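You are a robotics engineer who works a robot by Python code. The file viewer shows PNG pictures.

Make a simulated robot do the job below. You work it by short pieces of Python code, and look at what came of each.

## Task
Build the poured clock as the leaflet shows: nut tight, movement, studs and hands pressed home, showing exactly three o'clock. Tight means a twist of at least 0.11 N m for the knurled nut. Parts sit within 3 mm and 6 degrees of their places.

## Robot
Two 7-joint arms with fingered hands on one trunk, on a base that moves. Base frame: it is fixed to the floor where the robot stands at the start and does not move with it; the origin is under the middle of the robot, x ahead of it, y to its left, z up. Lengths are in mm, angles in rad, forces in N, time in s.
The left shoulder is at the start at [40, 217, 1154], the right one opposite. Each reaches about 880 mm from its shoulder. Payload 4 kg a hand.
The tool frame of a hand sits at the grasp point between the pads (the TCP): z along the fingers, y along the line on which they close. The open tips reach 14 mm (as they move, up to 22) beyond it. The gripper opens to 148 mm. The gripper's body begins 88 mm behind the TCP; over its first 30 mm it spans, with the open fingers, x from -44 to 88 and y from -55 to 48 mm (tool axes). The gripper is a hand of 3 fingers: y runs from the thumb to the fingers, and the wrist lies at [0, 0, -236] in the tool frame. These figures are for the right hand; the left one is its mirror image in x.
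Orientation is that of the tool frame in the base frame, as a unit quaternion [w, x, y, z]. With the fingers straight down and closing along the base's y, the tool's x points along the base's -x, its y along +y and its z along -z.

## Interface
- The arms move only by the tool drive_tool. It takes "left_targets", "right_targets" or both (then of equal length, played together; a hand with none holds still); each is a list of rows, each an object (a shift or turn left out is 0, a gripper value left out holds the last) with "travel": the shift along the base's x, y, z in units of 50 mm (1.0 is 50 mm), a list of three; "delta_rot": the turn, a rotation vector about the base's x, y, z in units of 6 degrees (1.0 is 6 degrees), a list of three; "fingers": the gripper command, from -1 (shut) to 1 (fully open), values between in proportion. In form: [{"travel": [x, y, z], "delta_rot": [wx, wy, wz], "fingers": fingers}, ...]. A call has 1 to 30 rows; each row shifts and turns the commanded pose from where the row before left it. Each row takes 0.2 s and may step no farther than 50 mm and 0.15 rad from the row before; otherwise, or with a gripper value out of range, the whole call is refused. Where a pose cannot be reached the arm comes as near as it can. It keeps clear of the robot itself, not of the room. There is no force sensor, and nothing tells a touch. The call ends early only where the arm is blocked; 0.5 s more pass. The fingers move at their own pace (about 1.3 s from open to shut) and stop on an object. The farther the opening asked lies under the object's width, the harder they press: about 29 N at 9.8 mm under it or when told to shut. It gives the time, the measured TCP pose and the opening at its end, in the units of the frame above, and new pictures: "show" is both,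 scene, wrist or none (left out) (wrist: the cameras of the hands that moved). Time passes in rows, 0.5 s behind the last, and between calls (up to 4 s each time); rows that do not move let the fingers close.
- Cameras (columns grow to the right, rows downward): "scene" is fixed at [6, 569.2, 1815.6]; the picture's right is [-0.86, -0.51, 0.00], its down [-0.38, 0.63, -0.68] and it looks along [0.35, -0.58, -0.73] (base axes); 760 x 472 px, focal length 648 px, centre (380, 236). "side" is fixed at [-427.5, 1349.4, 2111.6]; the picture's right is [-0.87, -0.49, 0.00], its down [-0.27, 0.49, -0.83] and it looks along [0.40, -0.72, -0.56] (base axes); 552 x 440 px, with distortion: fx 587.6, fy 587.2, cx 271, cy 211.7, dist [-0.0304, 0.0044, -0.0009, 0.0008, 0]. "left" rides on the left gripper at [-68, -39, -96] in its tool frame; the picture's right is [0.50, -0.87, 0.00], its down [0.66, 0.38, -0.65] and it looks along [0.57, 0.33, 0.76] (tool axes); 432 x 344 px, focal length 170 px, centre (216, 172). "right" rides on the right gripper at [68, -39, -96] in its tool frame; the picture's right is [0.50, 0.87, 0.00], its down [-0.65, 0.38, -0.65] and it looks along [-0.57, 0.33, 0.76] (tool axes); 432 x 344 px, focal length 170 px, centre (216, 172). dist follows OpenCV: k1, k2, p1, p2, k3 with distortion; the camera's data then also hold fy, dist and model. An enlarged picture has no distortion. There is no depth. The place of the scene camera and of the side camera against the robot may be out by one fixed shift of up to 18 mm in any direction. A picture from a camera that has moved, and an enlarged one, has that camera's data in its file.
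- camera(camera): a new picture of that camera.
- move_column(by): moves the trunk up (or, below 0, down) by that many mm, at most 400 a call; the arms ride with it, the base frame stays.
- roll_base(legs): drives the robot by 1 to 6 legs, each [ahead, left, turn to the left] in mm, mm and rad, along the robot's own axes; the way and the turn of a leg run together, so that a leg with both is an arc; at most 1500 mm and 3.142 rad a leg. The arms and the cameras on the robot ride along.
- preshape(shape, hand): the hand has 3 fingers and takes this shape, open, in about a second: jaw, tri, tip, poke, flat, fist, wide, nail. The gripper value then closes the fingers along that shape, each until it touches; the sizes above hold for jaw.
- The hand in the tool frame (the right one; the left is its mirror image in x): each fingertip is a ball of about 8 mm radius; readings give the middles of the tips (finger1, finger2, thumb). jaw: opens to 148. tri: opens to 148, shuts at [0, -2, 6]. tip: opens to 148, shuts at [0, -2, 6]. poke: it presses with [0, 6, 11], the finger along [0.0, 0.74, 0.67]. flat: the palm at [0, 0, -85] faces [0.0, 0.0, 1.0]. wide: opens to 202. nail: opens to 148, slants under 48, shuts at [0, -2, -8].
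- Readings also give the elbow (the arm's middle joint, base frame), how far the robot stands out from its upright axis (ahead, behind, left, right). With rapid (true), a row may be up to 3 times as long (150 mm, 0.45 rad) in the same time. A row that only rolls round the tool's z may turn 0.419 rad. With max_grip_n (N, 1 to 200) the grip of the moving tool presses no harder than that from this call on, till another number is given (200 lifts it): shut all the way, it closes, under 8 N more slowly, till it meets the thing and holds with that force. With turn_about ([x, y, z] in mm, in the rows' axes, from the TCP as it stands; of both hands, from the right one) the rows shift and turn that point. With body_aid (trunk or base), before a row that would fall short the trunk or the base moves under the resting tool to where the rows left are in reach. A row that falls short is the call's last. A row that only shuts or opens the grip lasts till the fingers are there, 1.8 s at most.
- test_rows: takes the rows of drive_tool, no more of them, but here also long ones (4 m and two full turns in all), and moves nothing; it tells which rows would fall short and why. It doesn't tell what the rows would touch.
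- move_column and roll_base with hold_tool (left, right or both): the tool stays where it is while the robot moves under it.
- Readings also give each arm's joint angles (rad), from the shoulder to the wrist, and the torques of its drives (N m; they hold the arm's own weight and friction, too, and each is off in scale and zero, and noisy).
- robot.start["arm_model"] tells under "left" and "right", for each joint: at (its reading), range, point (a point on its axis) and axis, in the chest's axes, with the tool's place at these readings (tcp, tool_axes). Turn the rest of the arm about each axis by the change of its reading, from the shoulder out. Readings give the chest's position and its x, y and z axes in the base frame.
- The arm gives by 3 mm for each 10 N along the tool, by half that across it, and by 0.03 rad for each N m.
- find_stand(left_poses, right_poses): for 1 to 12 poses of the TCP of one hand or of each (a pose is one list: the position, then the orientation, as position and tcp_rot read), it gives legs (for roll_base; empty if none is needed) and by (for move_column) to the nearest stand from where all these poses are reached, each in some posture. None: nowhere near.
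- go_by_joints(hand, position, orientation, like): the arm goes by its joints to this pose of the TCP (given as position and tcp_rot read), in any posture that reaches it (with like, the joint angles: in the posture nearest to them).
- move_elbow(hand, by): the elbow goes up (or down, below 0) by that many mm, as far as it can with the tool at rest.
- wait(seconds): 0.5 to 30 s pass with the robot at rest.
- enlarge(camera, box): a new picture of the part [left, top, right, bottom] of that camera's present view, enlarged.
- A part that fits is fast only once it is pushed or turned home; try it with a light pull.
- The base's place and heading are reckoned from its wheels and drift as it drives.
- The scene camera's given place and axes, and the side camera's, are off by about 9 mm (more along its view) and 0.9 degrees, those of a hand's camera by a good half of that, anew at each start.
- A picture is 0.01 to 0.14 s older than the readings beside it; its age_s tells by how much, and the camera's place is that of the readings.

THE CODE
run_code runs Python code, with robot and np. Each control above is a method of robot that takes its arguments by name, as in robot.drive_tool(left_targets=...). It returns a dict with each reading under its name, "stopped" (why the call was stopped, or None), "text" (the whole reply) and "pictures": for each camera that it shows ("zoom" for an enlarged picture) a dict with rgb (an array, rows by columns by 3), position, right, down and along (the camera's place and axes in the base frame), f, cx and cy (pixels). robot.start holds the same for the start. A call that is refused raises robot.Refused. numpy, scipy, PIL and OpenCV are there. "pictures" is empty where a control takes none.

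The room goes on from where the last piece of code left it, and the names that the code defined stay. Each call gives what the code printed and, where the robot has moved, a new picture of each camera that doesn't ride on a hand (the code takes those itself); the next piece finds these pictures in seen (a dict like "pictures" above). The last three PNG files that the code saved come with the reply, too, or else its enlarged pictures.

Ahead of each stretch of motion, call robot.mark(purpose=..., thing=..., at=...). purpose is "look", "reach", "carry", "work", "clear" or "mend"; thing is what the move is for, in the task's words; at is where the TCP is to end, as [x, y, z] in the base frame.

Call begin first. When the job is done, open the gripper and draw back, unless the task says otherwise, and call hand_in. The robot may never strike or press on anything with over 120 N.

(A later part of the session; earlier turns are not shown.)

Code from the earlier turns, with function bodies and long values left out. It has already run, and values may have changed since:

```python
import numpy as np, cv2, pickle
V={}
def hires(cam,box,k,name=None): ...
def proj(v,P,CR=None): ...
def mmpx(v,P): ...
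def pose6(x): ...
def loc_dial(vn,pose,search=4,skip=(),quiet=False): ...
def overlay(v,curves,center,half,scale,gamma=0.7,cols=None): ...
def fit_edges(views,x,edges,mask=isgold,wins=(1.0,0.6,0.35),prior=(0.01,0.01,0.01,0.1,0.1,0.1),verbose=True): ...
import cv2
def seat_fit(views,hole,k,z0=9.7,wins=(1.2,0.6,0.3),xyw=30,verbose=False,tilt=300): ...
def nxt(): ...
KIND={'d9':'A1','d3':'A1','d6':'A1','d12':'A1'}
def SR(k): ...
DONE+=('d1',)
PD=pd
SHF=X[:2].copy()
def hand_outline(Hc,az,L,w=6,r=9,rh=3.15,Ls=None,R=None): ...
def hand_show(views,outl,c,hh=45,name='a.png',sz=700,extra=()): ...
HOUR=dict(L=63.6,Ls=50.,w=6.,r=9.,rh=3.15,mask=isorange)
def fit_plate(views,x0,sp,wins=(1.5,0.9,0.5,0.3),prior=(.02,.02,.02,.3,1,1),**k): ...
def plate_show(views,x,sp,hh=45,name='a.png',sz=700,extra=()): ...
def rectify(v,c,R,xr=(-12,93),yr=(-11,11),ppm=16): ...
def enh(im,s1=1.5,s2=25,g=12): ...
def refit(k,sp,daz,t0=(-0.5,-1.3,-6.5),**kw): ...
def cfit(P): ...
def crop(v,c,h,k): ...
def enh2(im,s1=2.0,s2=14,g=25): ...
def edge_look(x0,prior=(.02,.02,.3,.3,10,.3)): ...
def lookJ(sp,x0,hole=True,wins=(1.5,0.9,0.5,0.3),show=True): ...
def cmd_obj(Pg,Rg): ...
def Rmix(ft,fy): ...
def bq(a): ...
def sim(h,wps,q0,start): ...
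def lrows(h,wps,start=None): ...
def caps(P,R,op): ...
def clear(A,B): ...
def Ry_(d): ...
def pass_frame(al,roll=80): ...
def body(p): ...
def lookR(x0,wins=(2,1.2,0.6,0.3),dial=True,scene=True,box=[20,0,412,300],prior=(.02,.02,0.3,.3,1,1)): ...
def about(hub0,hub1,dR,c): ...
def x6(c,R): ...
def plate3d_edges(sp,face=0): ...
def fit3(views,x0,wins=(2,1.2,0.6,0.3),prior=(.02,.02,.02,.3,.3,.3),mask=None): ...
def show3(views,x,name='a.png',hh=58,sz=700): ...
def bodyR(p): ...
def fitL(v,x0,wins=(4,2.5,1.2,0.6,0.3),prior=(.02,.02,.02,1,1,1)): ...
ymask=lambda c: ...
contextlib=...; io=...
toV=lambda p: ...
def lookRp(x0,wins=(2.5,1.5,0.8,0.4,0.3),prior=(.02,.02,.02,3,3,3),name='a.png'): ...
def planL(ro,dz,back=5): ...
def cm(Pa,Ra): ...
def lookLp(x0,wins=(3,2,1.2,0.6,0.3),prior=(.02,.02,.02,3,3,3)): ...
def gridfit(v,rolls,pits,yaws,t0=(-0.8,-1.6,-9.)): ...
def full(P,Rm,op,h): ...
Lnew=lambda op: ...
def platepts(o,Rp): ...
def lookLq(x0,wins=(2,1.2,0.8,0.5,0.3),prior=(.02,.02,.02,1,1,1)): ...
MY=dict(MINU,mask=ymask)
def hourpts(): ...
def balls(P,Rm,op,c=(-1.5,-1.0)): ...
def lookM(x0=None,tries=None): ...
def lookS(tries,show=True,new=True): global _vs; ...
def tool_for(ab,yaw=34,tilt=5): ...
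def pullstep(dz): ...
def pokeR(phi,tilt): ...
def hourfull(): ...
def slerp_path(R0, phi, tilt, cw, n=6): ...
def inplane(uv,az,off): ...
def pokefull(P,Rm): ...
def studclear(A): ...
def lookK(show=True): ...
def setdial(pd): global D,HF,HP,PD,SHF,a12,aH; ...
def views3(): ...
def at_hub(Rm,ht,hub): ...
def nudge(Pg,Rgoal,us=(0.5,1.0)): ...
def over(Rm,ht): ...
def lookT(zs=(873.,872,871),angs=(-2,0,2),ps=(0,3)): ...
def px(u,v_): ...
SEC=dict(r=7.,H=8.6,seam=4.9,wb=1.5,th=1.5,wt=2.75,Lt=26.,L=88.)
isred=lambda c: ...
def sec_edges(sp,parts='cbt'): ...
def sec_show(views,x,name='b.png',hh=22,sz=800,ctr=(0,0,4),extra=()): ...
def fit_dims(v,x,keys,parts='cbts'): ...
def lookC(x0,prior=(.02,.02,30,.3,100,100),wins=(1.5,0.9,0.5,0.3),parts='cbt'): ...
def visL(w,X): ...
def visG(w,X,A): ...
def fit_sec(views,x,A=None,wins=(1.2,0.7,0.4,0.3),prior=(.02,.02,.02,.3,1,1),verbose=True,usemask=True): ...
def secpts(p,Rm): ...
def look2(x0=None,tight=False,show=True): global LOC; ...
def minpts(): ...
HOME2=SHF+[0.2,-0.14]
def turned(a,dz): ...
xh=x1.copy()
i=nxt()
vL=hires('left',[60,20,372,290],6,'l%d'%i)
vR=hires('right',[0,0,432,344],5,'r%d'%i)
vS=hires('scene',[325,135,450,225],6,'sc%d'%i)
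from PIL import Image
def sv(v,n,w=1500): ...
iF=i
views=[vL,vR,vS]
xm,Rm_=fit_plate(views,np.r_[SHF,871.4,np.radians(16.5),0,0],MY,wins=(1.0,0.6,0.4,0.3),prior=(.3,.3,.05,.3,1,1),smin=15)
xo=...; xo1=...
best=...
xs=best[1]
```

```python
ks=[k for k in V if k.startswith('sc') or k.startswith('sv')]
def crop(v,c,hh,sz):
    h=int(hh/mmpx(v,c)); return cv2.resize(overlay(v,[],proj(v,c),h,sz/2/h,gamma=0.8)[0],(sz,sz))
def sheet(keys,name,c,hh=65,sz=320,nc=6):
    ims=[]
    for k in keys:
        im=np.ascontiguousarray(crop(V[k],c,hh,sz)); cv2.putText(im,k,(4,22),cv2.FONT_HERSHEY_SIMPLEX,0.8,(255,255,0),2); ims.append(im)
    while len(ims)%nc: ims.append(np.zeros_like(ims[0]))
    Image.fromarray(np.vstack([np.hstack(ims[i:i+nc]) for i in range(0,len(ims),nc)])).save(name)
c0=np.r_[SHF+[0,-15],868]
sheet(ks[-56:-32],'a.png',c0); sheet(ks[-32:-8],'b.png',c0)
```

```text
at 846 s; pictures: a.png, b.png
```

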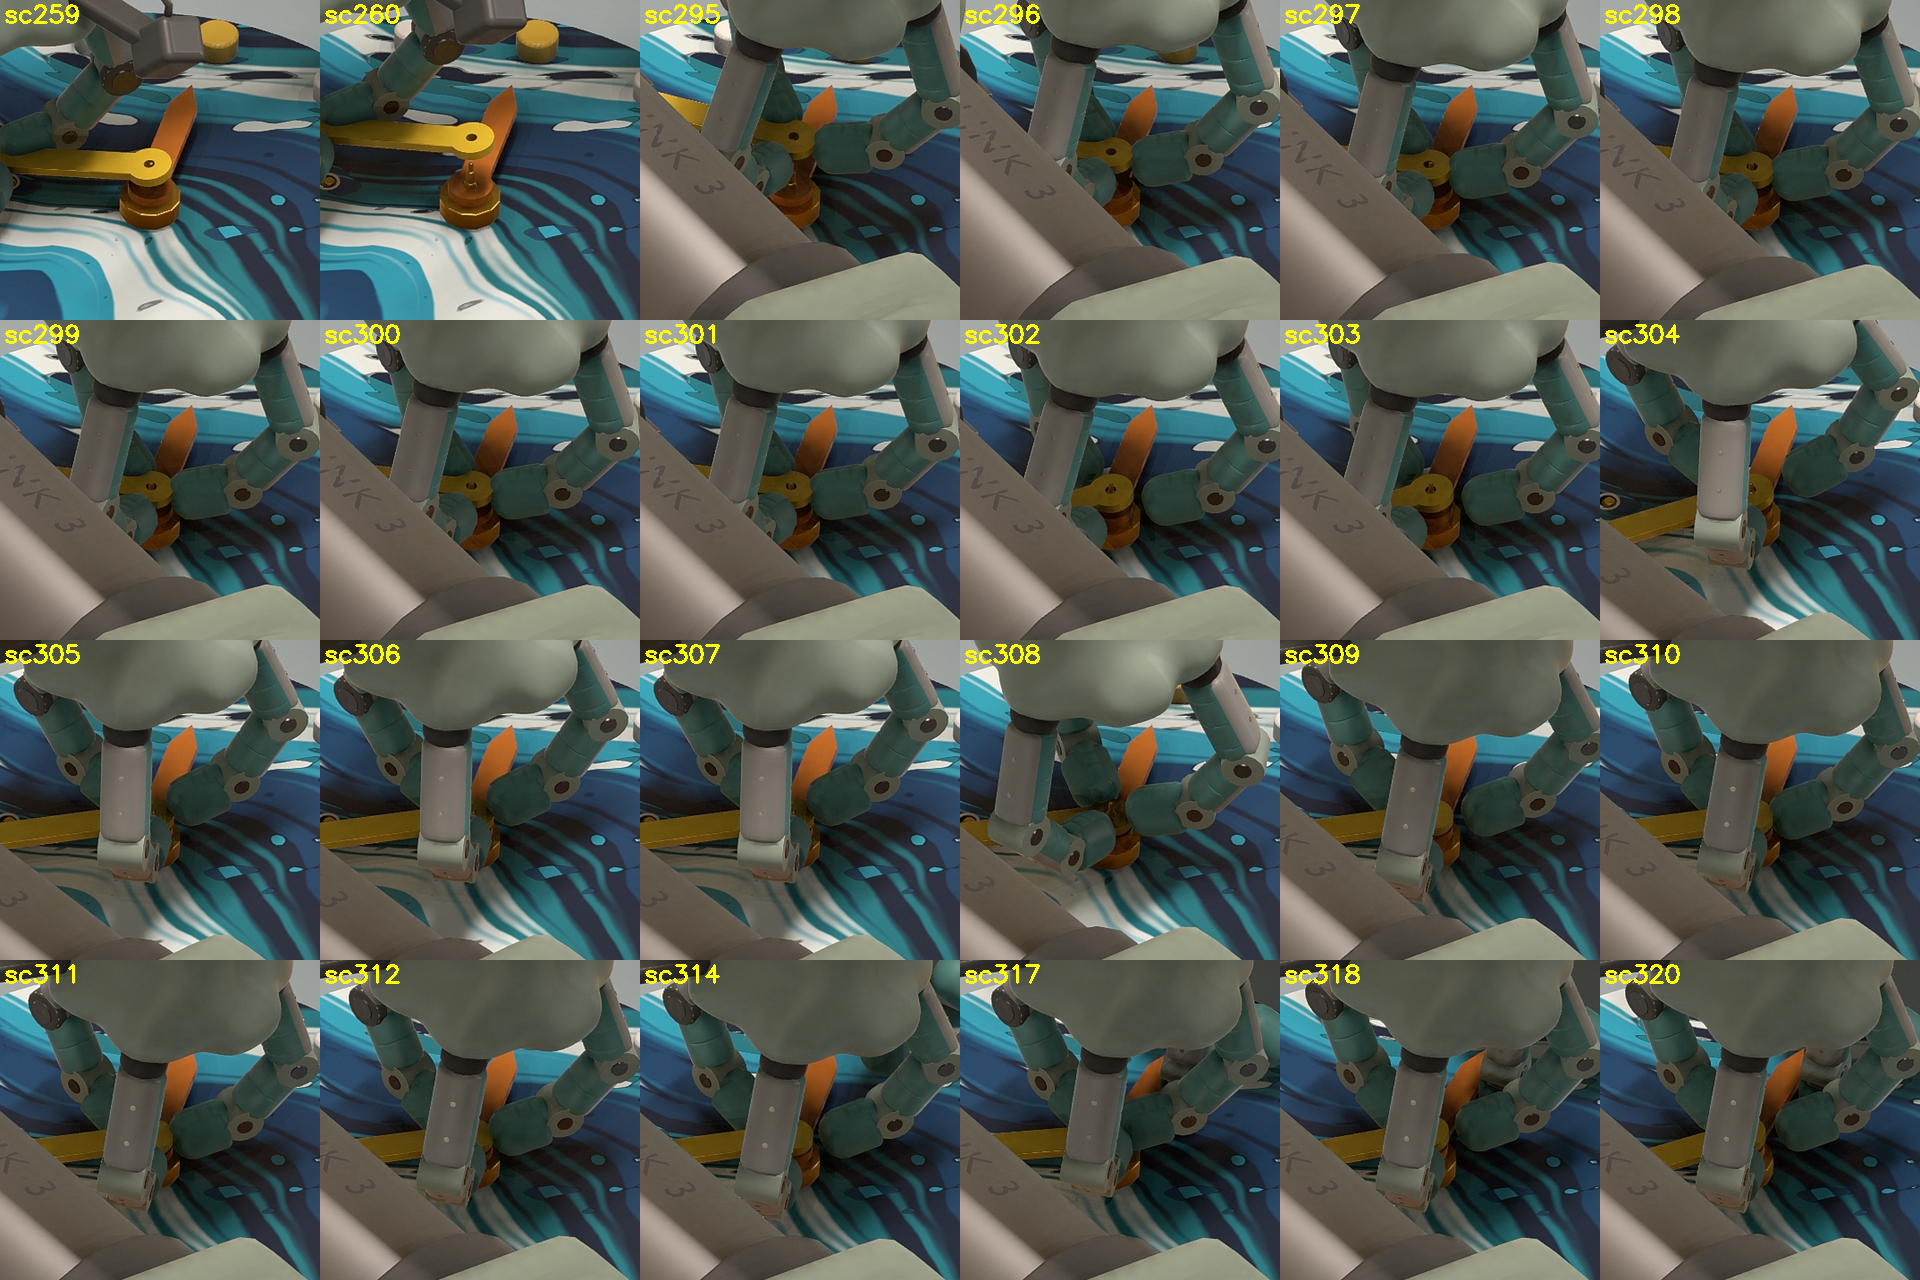

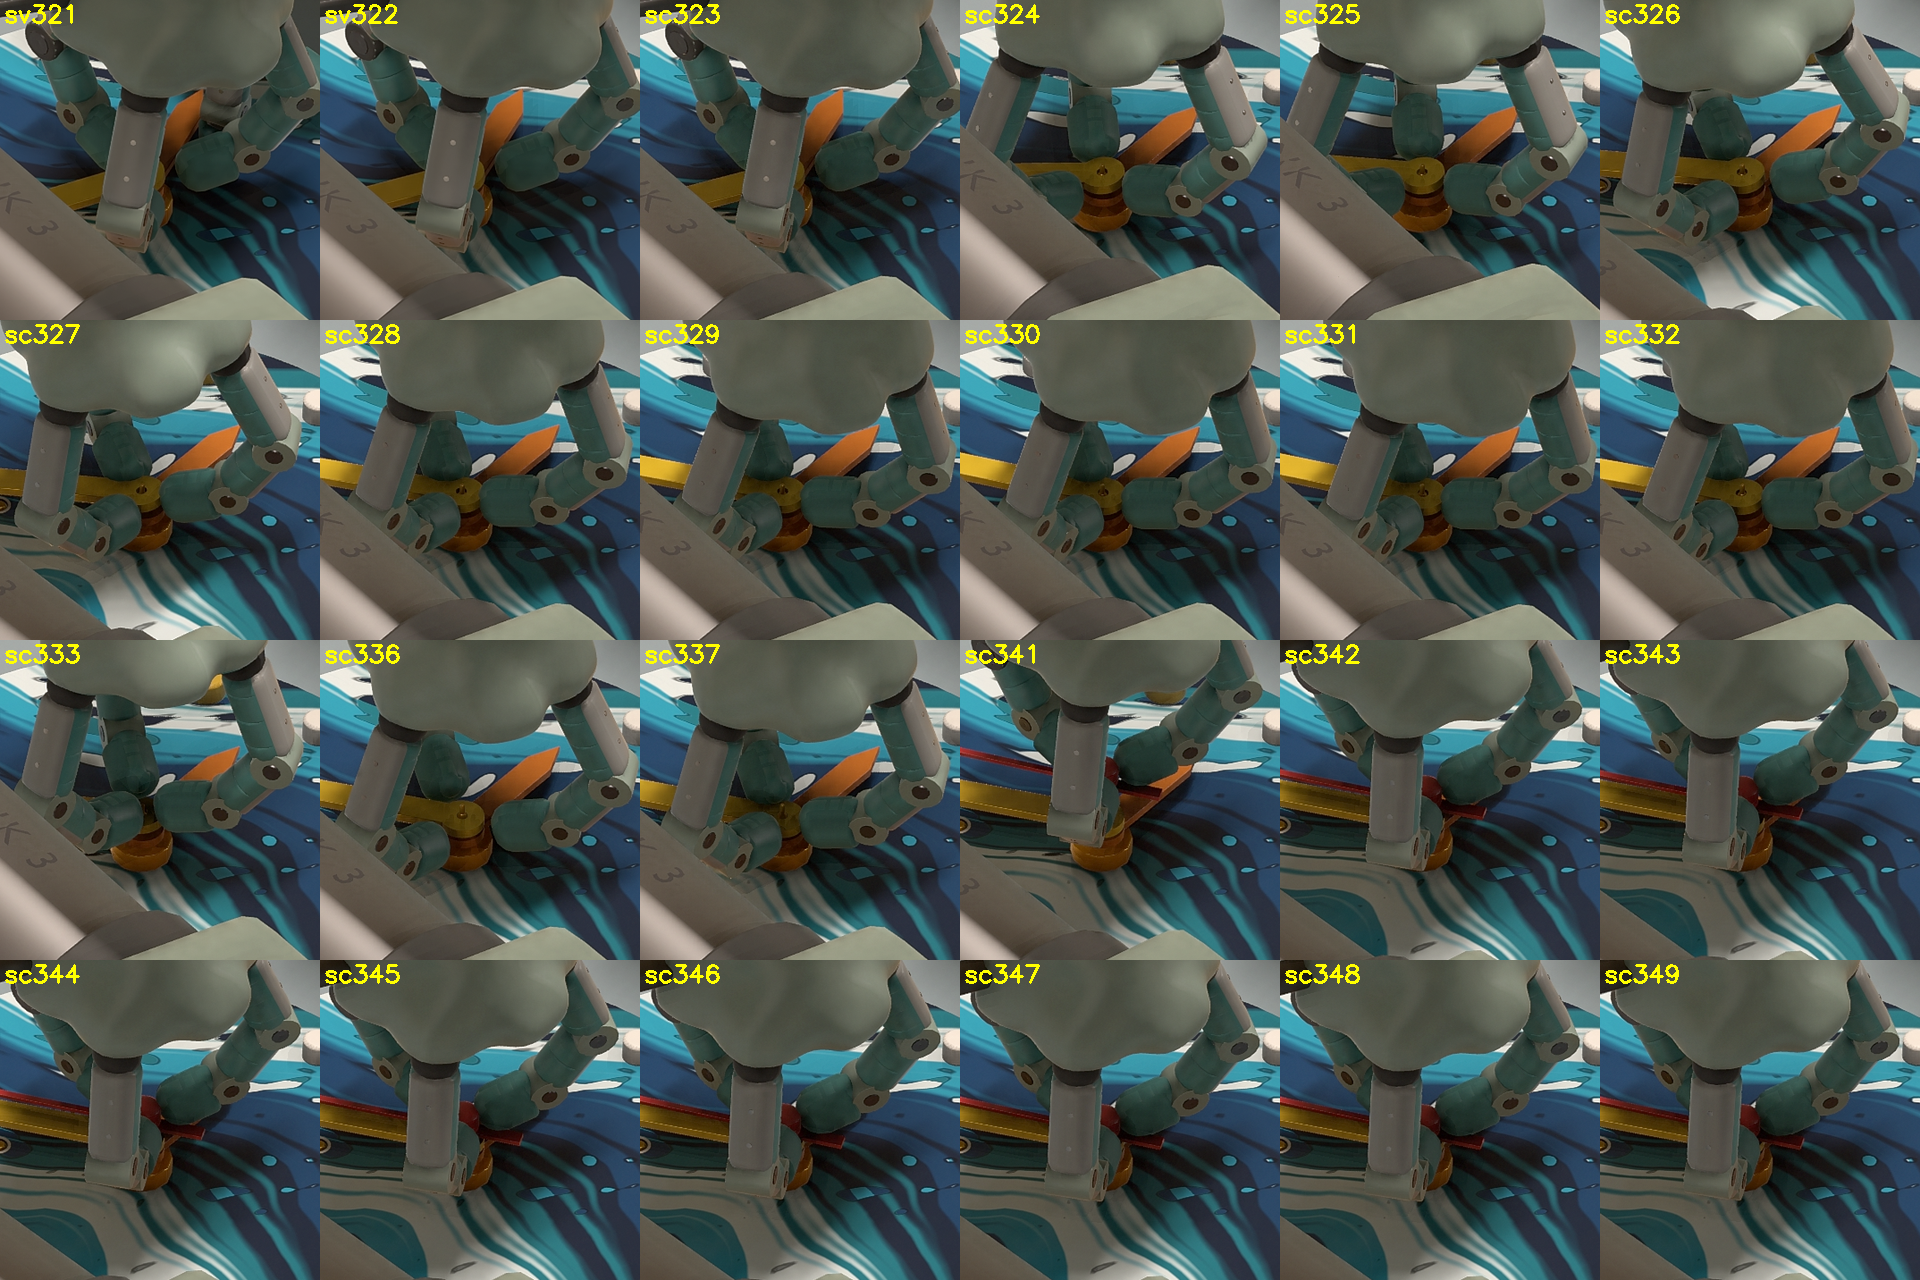

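```python
res_=[]
for y0 in (-98,-99.5,-101):
  for z0 in (865.4,866.5):
    for tl in (-1.5,0,1.5):
        with contextlib.redirect_stdout(io.StringIO()) as so:
            xo,Ro_=fit_plate(views,np.r_[SHF,z0,np.radians(y0),np.radians(tl),0],HOUR,wins=(0.9,0.6,0.4,0.3),prior=(.5,.5,.05,.3,1,1),smin=14,hole=False,hub=False)
        L=so.getvalue().splitlines()[-1]; nn=sum(eval('['+L.split(' n [')[1].split(']')[0]+']')); med=float(L.split('med')[1]); res_.append(((med+0.02)/nn**3,L,xo))
res_.sort(key=lambda t:t[0])
for r_ in res_[:6]: print(r_[1])
xo=res_[0][2]; Ro_=pose6(xo)
print('angle',np.degrees(PD[3]-xo[3]),'tip z',(xo[:3]+Ro_[:,0]*63.6)[2])
plate_show(views,xo,HOUR,hh=40,name='a.png',sz=650)
hand_show(views,hand_outline(xo[:3],0,63.6,w=6,r=9,rh=3.15,Ls=50,R=Ro_),np.r_[SHF,865],18,'b.png',650)
hand_show(views,[],np.r_[SHF,865],18,'c.png',650)
```

```text
pos [ 498.98 -318.23  865.5 ] yaw -98.9 tilt deg [ 0.12 -0.47] n [45, 52, 35] med 0.043
pos [ 498.99 -318.24  865.53] yaw -98.9 tilt deg [ 0.18 -0.43] n [43, 52, 33] med 0.039
pos [ 498.98 -318.24  865.5 ] yaw -98.9 tilt deg [ 0.13 -0.45] n [45, 52, 35] med 0.045
pos [ 498.97 -318.21  865.46] yaw -98.9 tilt deg [ 0.08 -0.41] n [45, 52, 36] med 0.048
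pos [ 498.97 -318.22  865.47] yaw -98.9 tilt deg [ 0.08 -0.45] n [45, 52, 37] med 0.050
pos [ 498.98 -318.21  865.48] yaw -98.9 tilt deg [ 0.09 -0.49] n [44, 52, 37] med 0.049
angle 113.85806495134884 tip z 865.2879311321431
at 846 s; pictures: a.png, b.png, c.png
```

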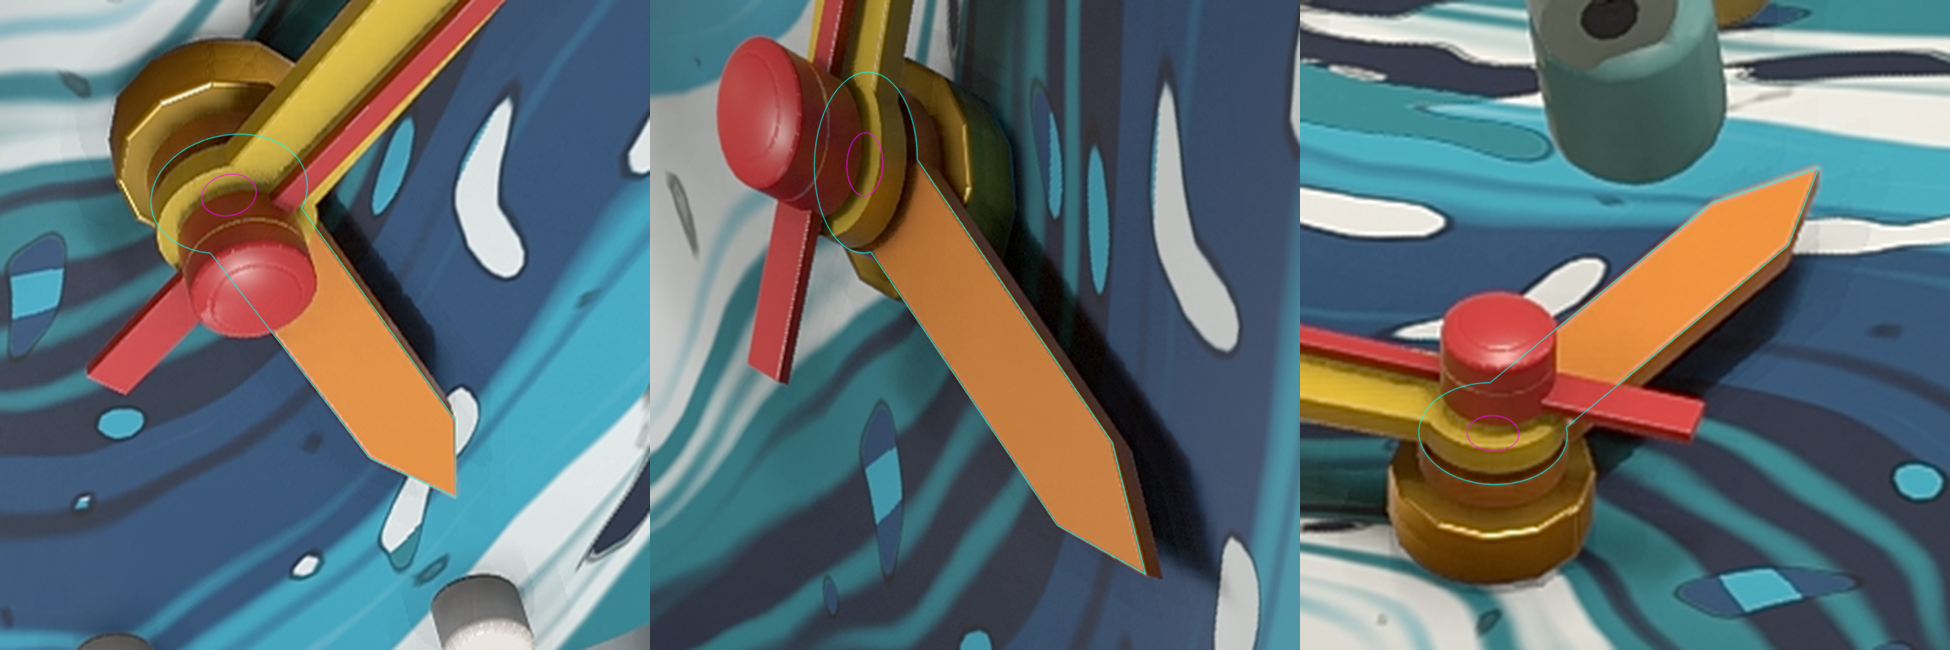

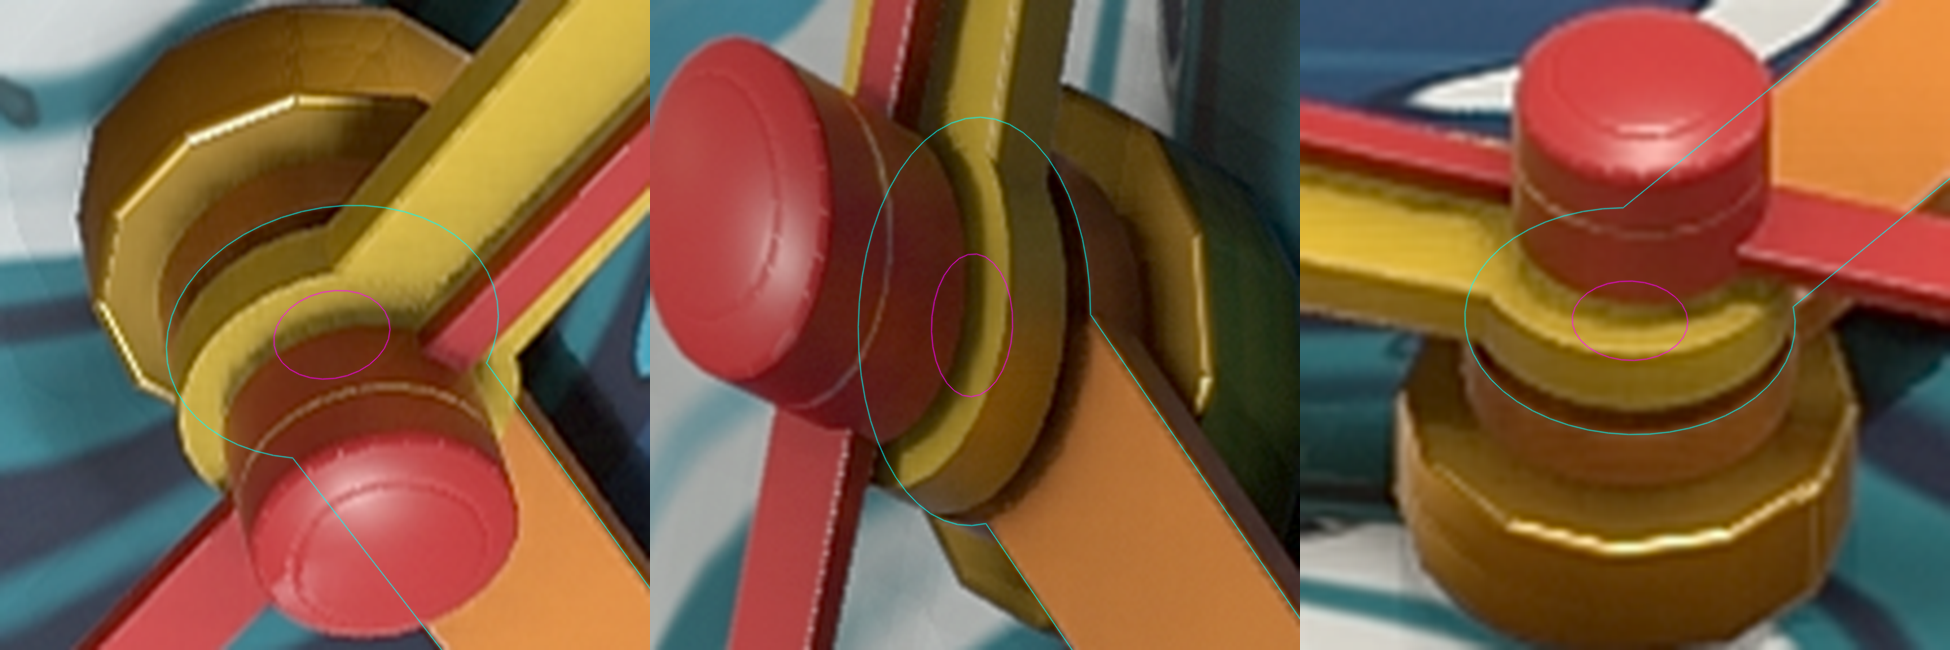

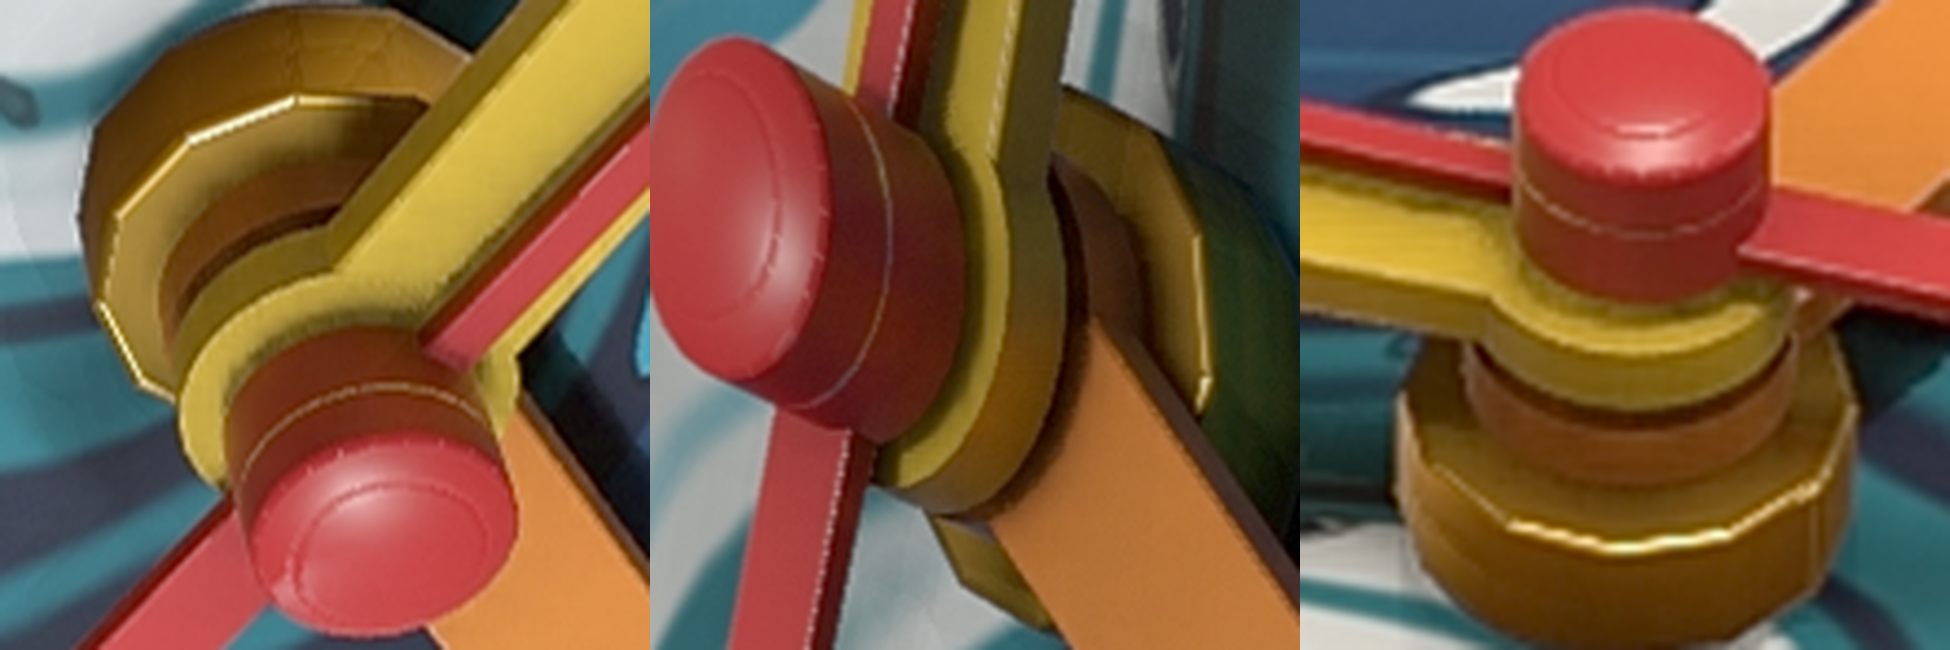

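```python
def fit_hour(vs,ys,zs=(865.4,864.5,866.5),tls=(0,3),show=None):
    res_=[]
    for y0 in ys:
      for z0 in zs:
        for tl in tls:
            a=np.radians(y0); rv=np.radians(tl)*np.array([-np.sin(a),np.cos(a)])
            with contextlib.redirect_stdout(io.StringIO()) as so:
                try: xo,Ro_=fit_plate(vs,np.r_[SHF+[0.03,-0.2],z0,a,rv],HOUR,wins=(1.2,0.9,0.6,0.4,0.3),prior=(1,1,.05,.3,1,1),smin=14,hole=False,hub=False)
                except Exception as e: continue
            L=so.getvalue().splitlines()[-1]; nn=sum(eval('['+L.split(' n [')[1].split(']')[0]+']')); med=float(L.split('med')[1]); res_.append(((med+0.02)/max(nn,1)**3,L,xo))
    res_.sort(key=lambda t:t[0]); xo=res_[0][2]
    print(res_[0][1],'| angle %.1f tip z %.2f'%(np.degrees(PD[3]-xo[3]),(xo[:3]+pose6(xo)[:,0]*63.6)[2]))
    return xo
print([k for k in V if k[0] in 'lr' and k[1:].isdigit() and 308<=int(k[1:])<=340])
for i in (318,320,323):
    print(i,end=' '); fit_hour([V[k] for k in('l%d'%i,'sc%d'%i,'r%d'%i) if k in V],(-71,-73,-75,-77,-79))
for i in (324,325,326,328,333,336):
    print(i,end=' '); fit_hour([V[k] for k in('l%d'%i,'sc%d'%i,'r%d'%i) if k in V],(-97.5,-99,-100.5))
sheet([k for k in ['l312','l314','l317','l318','l320','l323','l324','l325'] if k in V],'a.png',np.r_[SHF+[0,-10],868],hh=45,sz=480,nc=4)
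sheet(['sc312','sc314','sc317','sc318','sc320','sc323','sc324','sc325'],'b.png',np.r_[SHF+[0,-15],868],hh=50,sz=480,nc=4)
```

```text
['l308', 'l309', 'l310', 'l311', 'l312', 'r313', 'l314', 'r315', 'r316', 'l317', 'l318', 'r319', 'l320', 'l323', 'r323', 'l324', 'l325', 'l326', 'l327', 'l328', 'l329', 'l330', 'l331', 'l332', 'l333', 'l334', 'l335', 'l336', 'l337', 'l338', 'l339', 'l340']
318 pos [ 498.89 -318.22  863.69] yaw -79.1 tilt deg [ 4.45 -7.43] n [7, 12] med 0.052 | angle 94.0 tip z 860.42
320 pos [ 499.44 -318.17  865.65] yaw -81.9 tilt deg [  3.32 -12.88] n [5, 23] med 0.061 | angle 96.8 tip z 864.04
323 pos [ 499.11 -318.94  866.26] yaw -82.1 tilt deg [0.48 5.19] n [7, 30, 32] med 0.082 | angle 97.1 tip z 864.95
324 pos [ 498.54 -318.14  866.66] yaw -98.9 tilt deg [-0.22 -1.6 ] n [38, 23] med 0.037 | angle 113.8 tip z 866.62
325 pos [ 499.72 -318.19  866.89] yaw -100.3 tilt deg [ 0.44 -0.03] n [34, 32] med 0.051 | angle 115.2 tip z 866.41
326 pos [ 498.98 -319.2   867.3 ] yaw -99.7 tilt deg [ 0.91 -0.81] n [36, 28] med 0.027 | angle 114.6 tip z 866.16
328 pos [ 499.05 -319.01  867.08] yaw -98.9 tilt deg [ 0.67 -1.9 ] n [39, 26] med 0.050 | angle 113.8 tip z 866.02
333 pos [ 499.01 -318.19  866.18] yaw -99.2 tilt deg [ 0.32 -4.2 ] n [16, 15] med 0.035 | angle 114.2 tip z 865.08
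336 pos [ 498.89 -319.09  866.15] yaw -98.9 tilt deg [ 0.8  -1.74] n [37, 27] med 0.056 | angle 113.9 tip z 864.98
at 846 s; pictures: a.png, b.png
```

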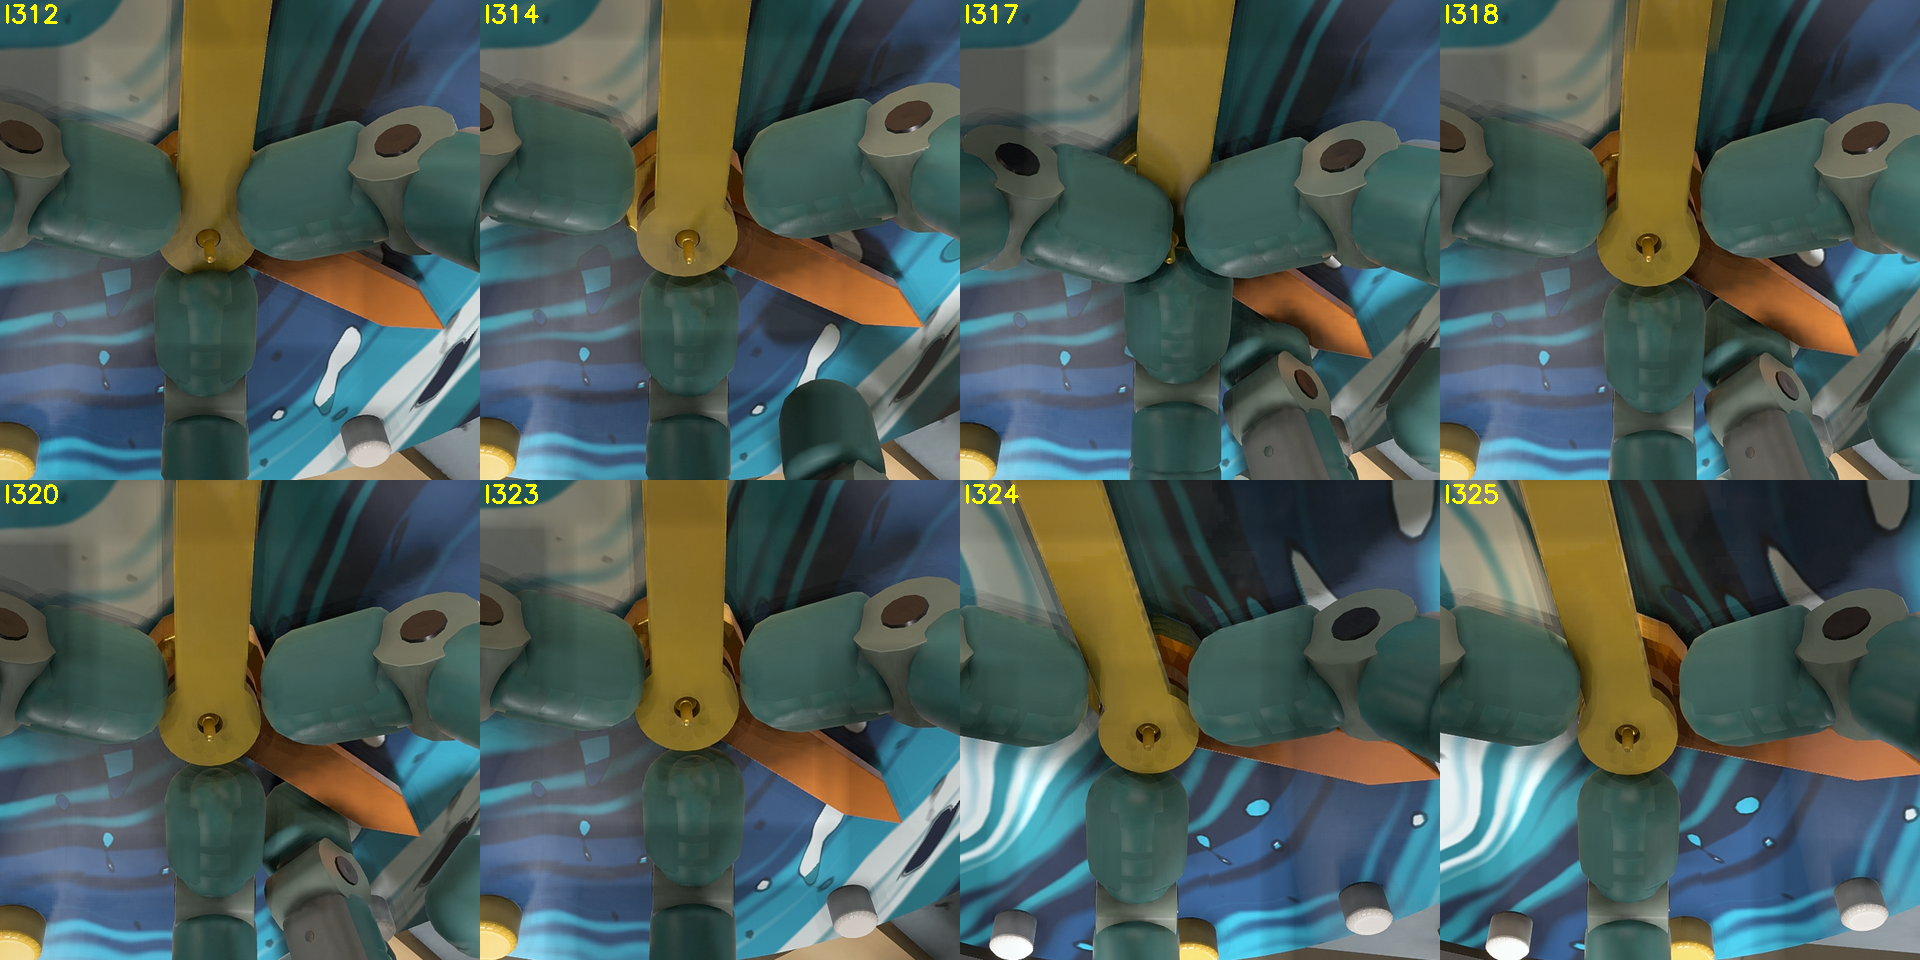

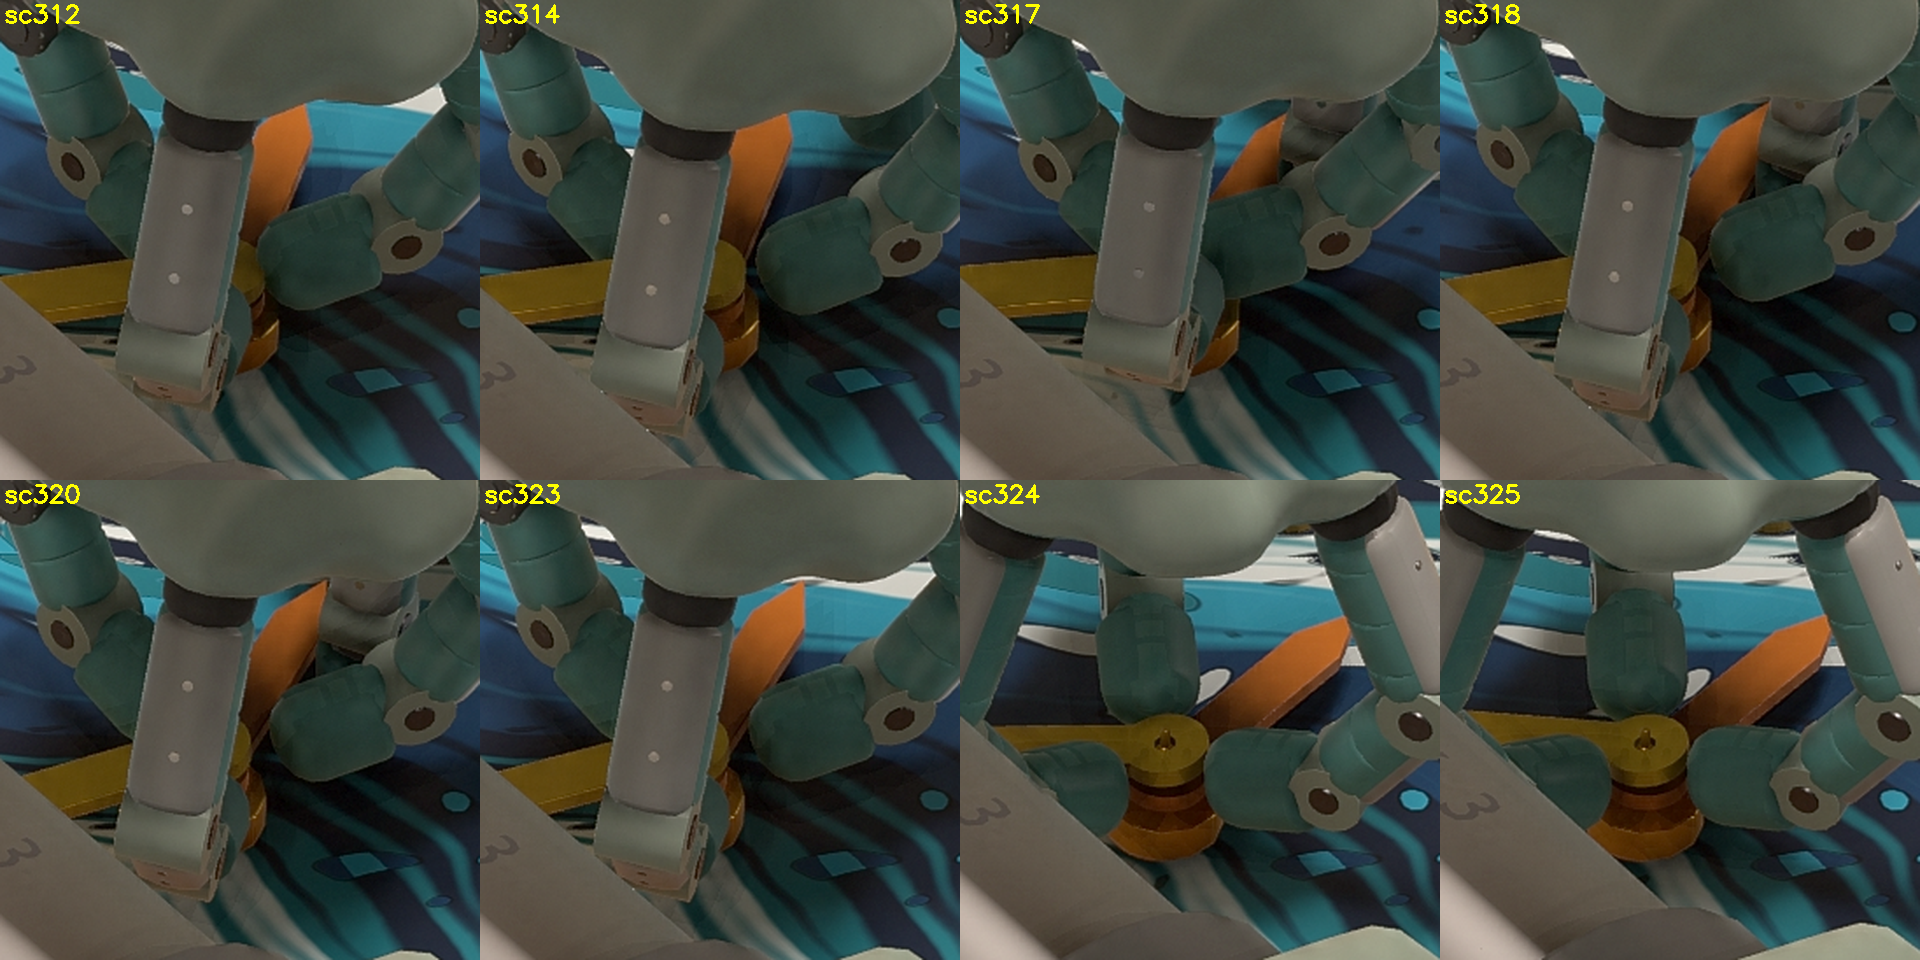

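```python
def yawonly(vs,ys):
    best=None
    for y0 in ys:
        with contextlib.redirect_stdout(io.StringIO()) as so:
            xo,Ro_=fit_plate(vs,np.r_[498.98,-318.2,865.47,np.radians(y0),0.002,-0.005],HOUR,wins=(0.8,0.5,0.3),prior=(50,50,50,.3,2000,2000),smin=14,hole=False,hub=False)
        L=so.getvalue().splitlines()[-1]; nn=sum(eval('['+L.split(' n [')[1].split(']')[0]+']')); med=float(L.split('med')[1])
        if best is None or (med+.02)/max(nn,1)**3<best[0]: best=((med+.02)/max(nn,1)**3,L,xo)
    print(best[1]); return best[2]
vs=[V['l323'],V['r323'],V['sc323']]; xo=yawonly(vs,np.arange(-84,-78,0.7)); plate_show(vs,xo,HOUR,hh=40,name='a.png',sz=650)
vs=[V['l324'],V['sc324'],V['sc325']]; xo=yawonly(vs,np.arange(-101,-97,0.7)); plate_show(vs,xo,HOUR,hh=40,name='b.png',sz=650)
vs=[V['l336'],V['sc328'],V['sc336']]; xo=yawonly(vs,np.arange(-101,-97,0.7)); plate_show(vs,xo,HOUR,hh=40,name='c.png',sz=650)
```

```text
pos [ 498.98 -318.2   865.47] yaw -83.1 tilt deg [ 0.11 -0.29] n [28, 37, 4] med 0.093
pos [ 498.98 -318.2   865.47] yaw -98.2 tilt deg [ 0.11 -0.29] n [4, 28, 37] med 0.085
pos [ 498.98 -318.2   865.47] yaw -98.9 tilt deg [ 0.11 -0.29] n [30, 19, 24] med 0.061
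at 846 s; pictures: a.png, b.png, c.png
```

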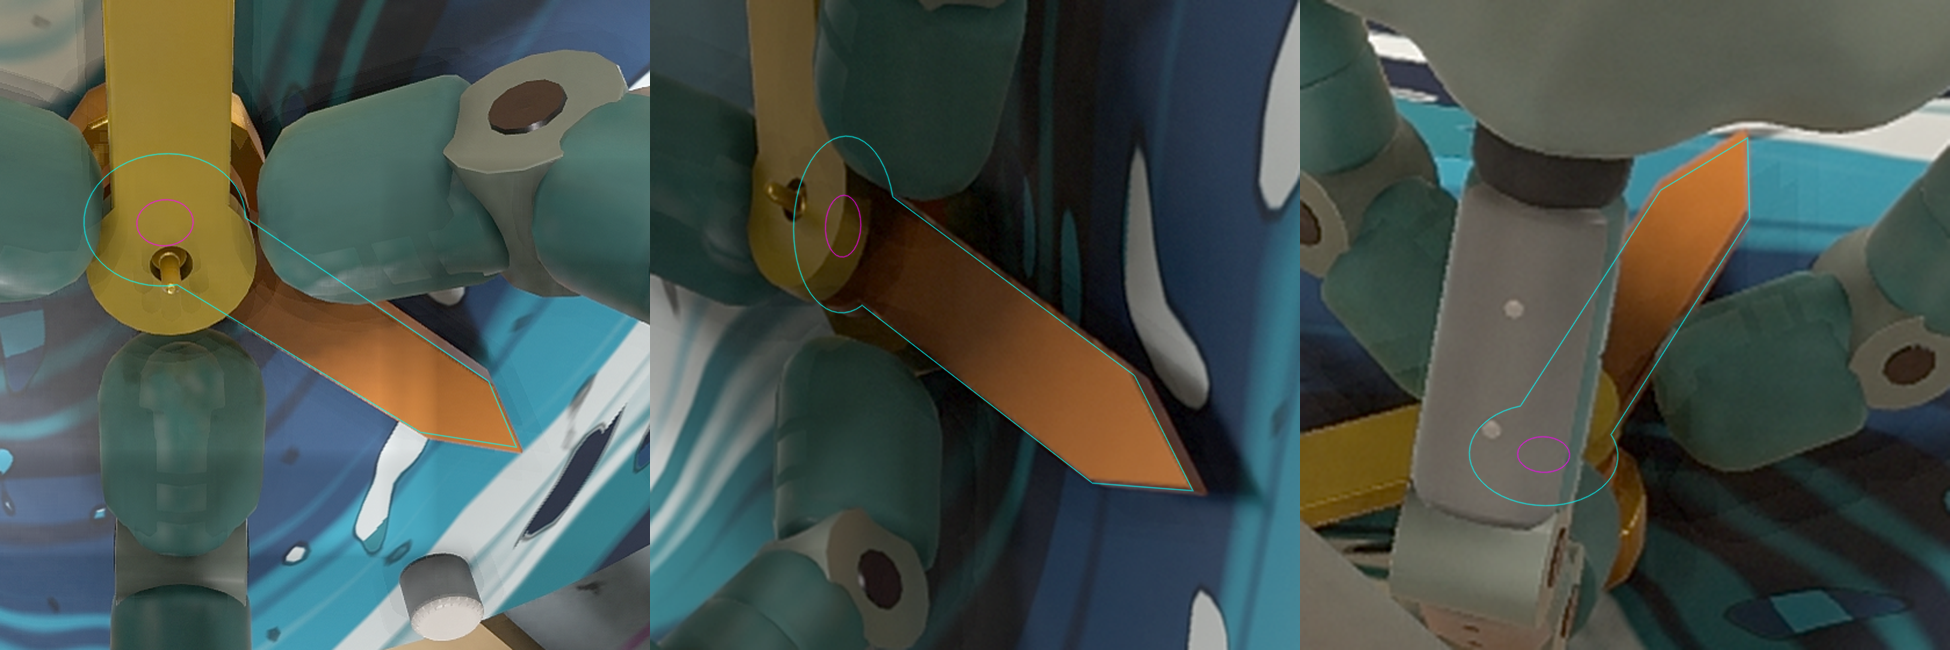

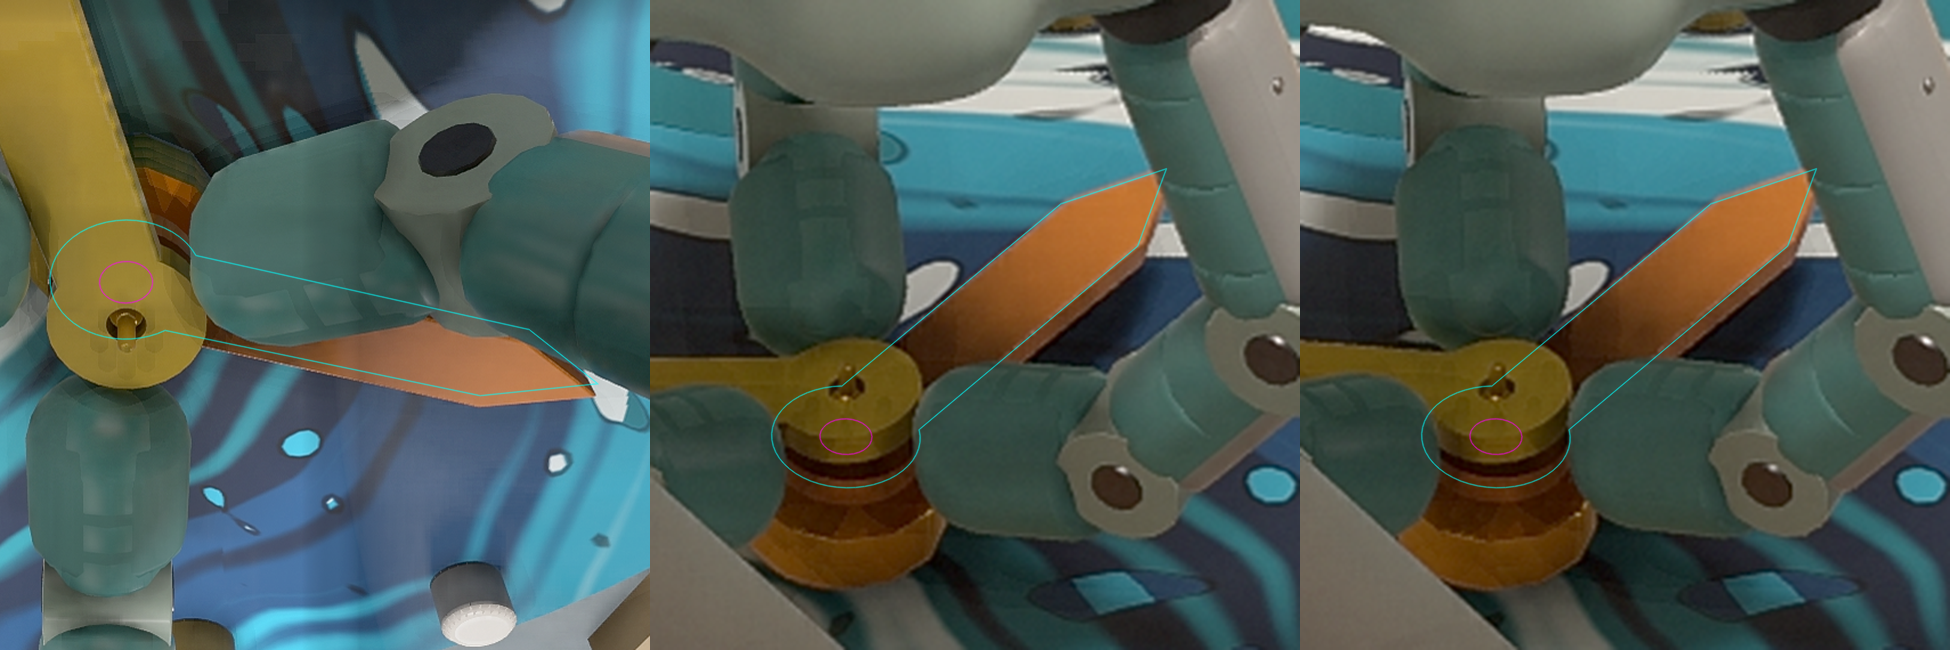

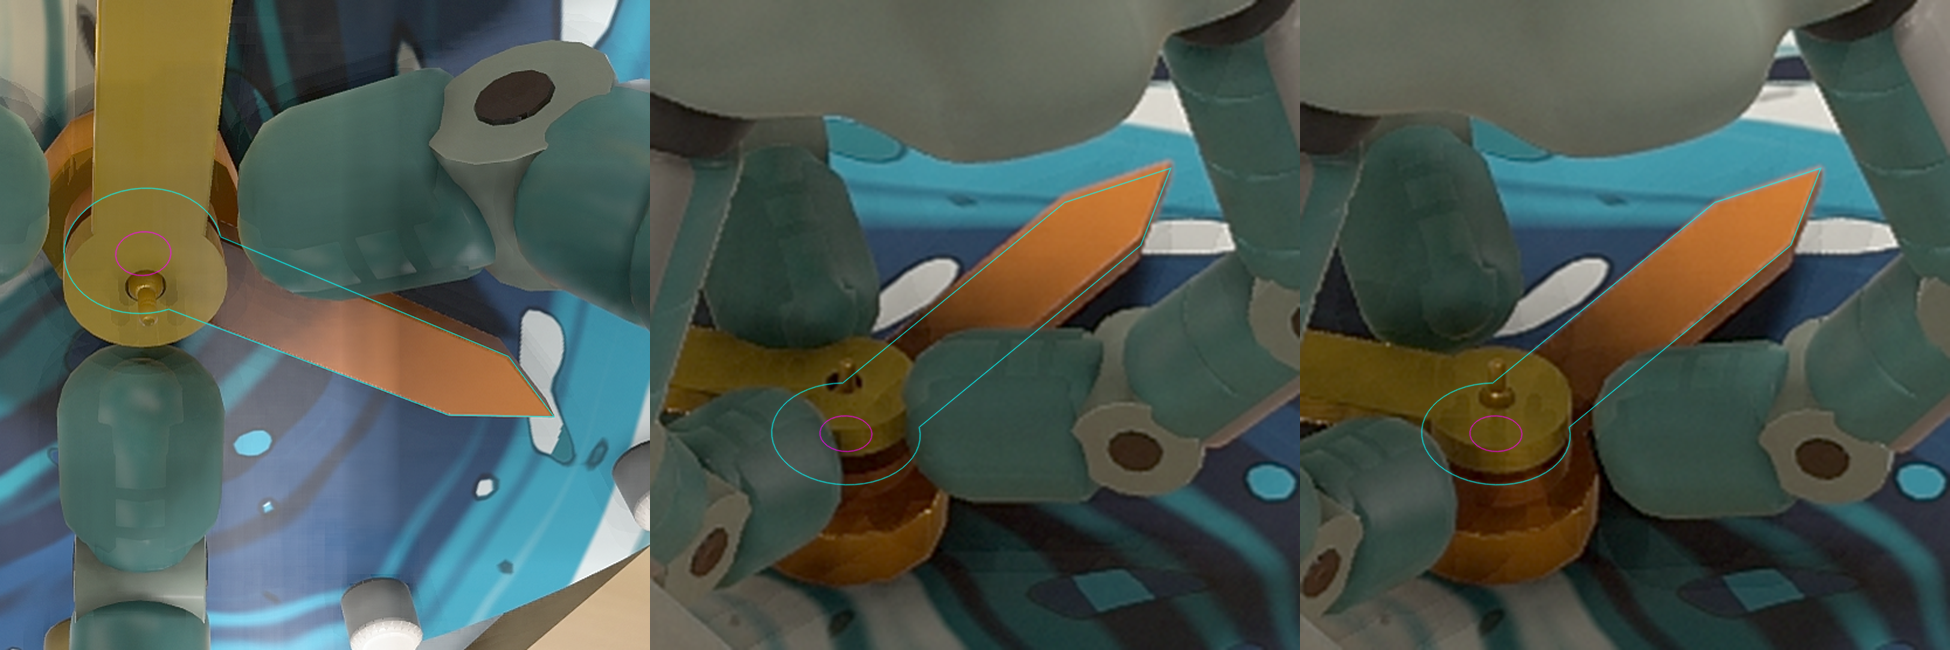

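```python
def patch(v,c,hh,sz):
    uv=proj(v,np.array(c)); mp=mmpx(v,np.array(c)); g=np.linspace(-hh,hh,sz)/mp
    X,Y=np.meshgrid(uv[0]+g,uv[1]+g)
    im=cv2.remap(v['rgb'],X.astype(np.float32),Y.astype(np.float32),cv2.INTER_CUBIC)
    return ((im/255.)**0.6*255).astype(np.uint8)
cc=np.r_[SHF,877]
rows=[]
for ks_ in (['r349','r356','r357'],['sc349','sc356','sc357']):
    ims=[]
    for k in ks_:
        im=np.ascontiguousarray(patch(V[k],cc,13,640))
        for g in range(0,640,80): cv2.line(im,(g,0),(g,639),(255,255,255),1); cv2.line(im,(0,g),(639,g),(255,255,255),1)
        cv2.putText(im,k,(4,22),cv2.FONT_HERSHEY_SIMPLEX,0.8,(255,255,0),2); ims.append(im)
    rows.append(np.hstack(ims))
Image.fromarray(np.vstack(rows)).save('a.png')
# blade alone and cap alone
for parts in ('bt','cs'):
    x_,R_=fit_edges(views,xs,sec_edges(SEC,parts),mask=isred,wins=(0.8,0.5,0.3),prior=(.3,.3,.05,.3,1,1) if parts=='bt' else (.01,.01,.01,30,.1,.1))
```

```text
pos [ 498.64 -318.51  872.97] yaw 13.5 tilt deg [-1.31  0.55] n [44, 22, 44] med 0.052
pos [ 498.83 -318.82  872.95] yaw 13.4 tilt deg [0.31 0.39] n [43, 67, 46] med 0.092
at 846 s; pictures: a.png
```

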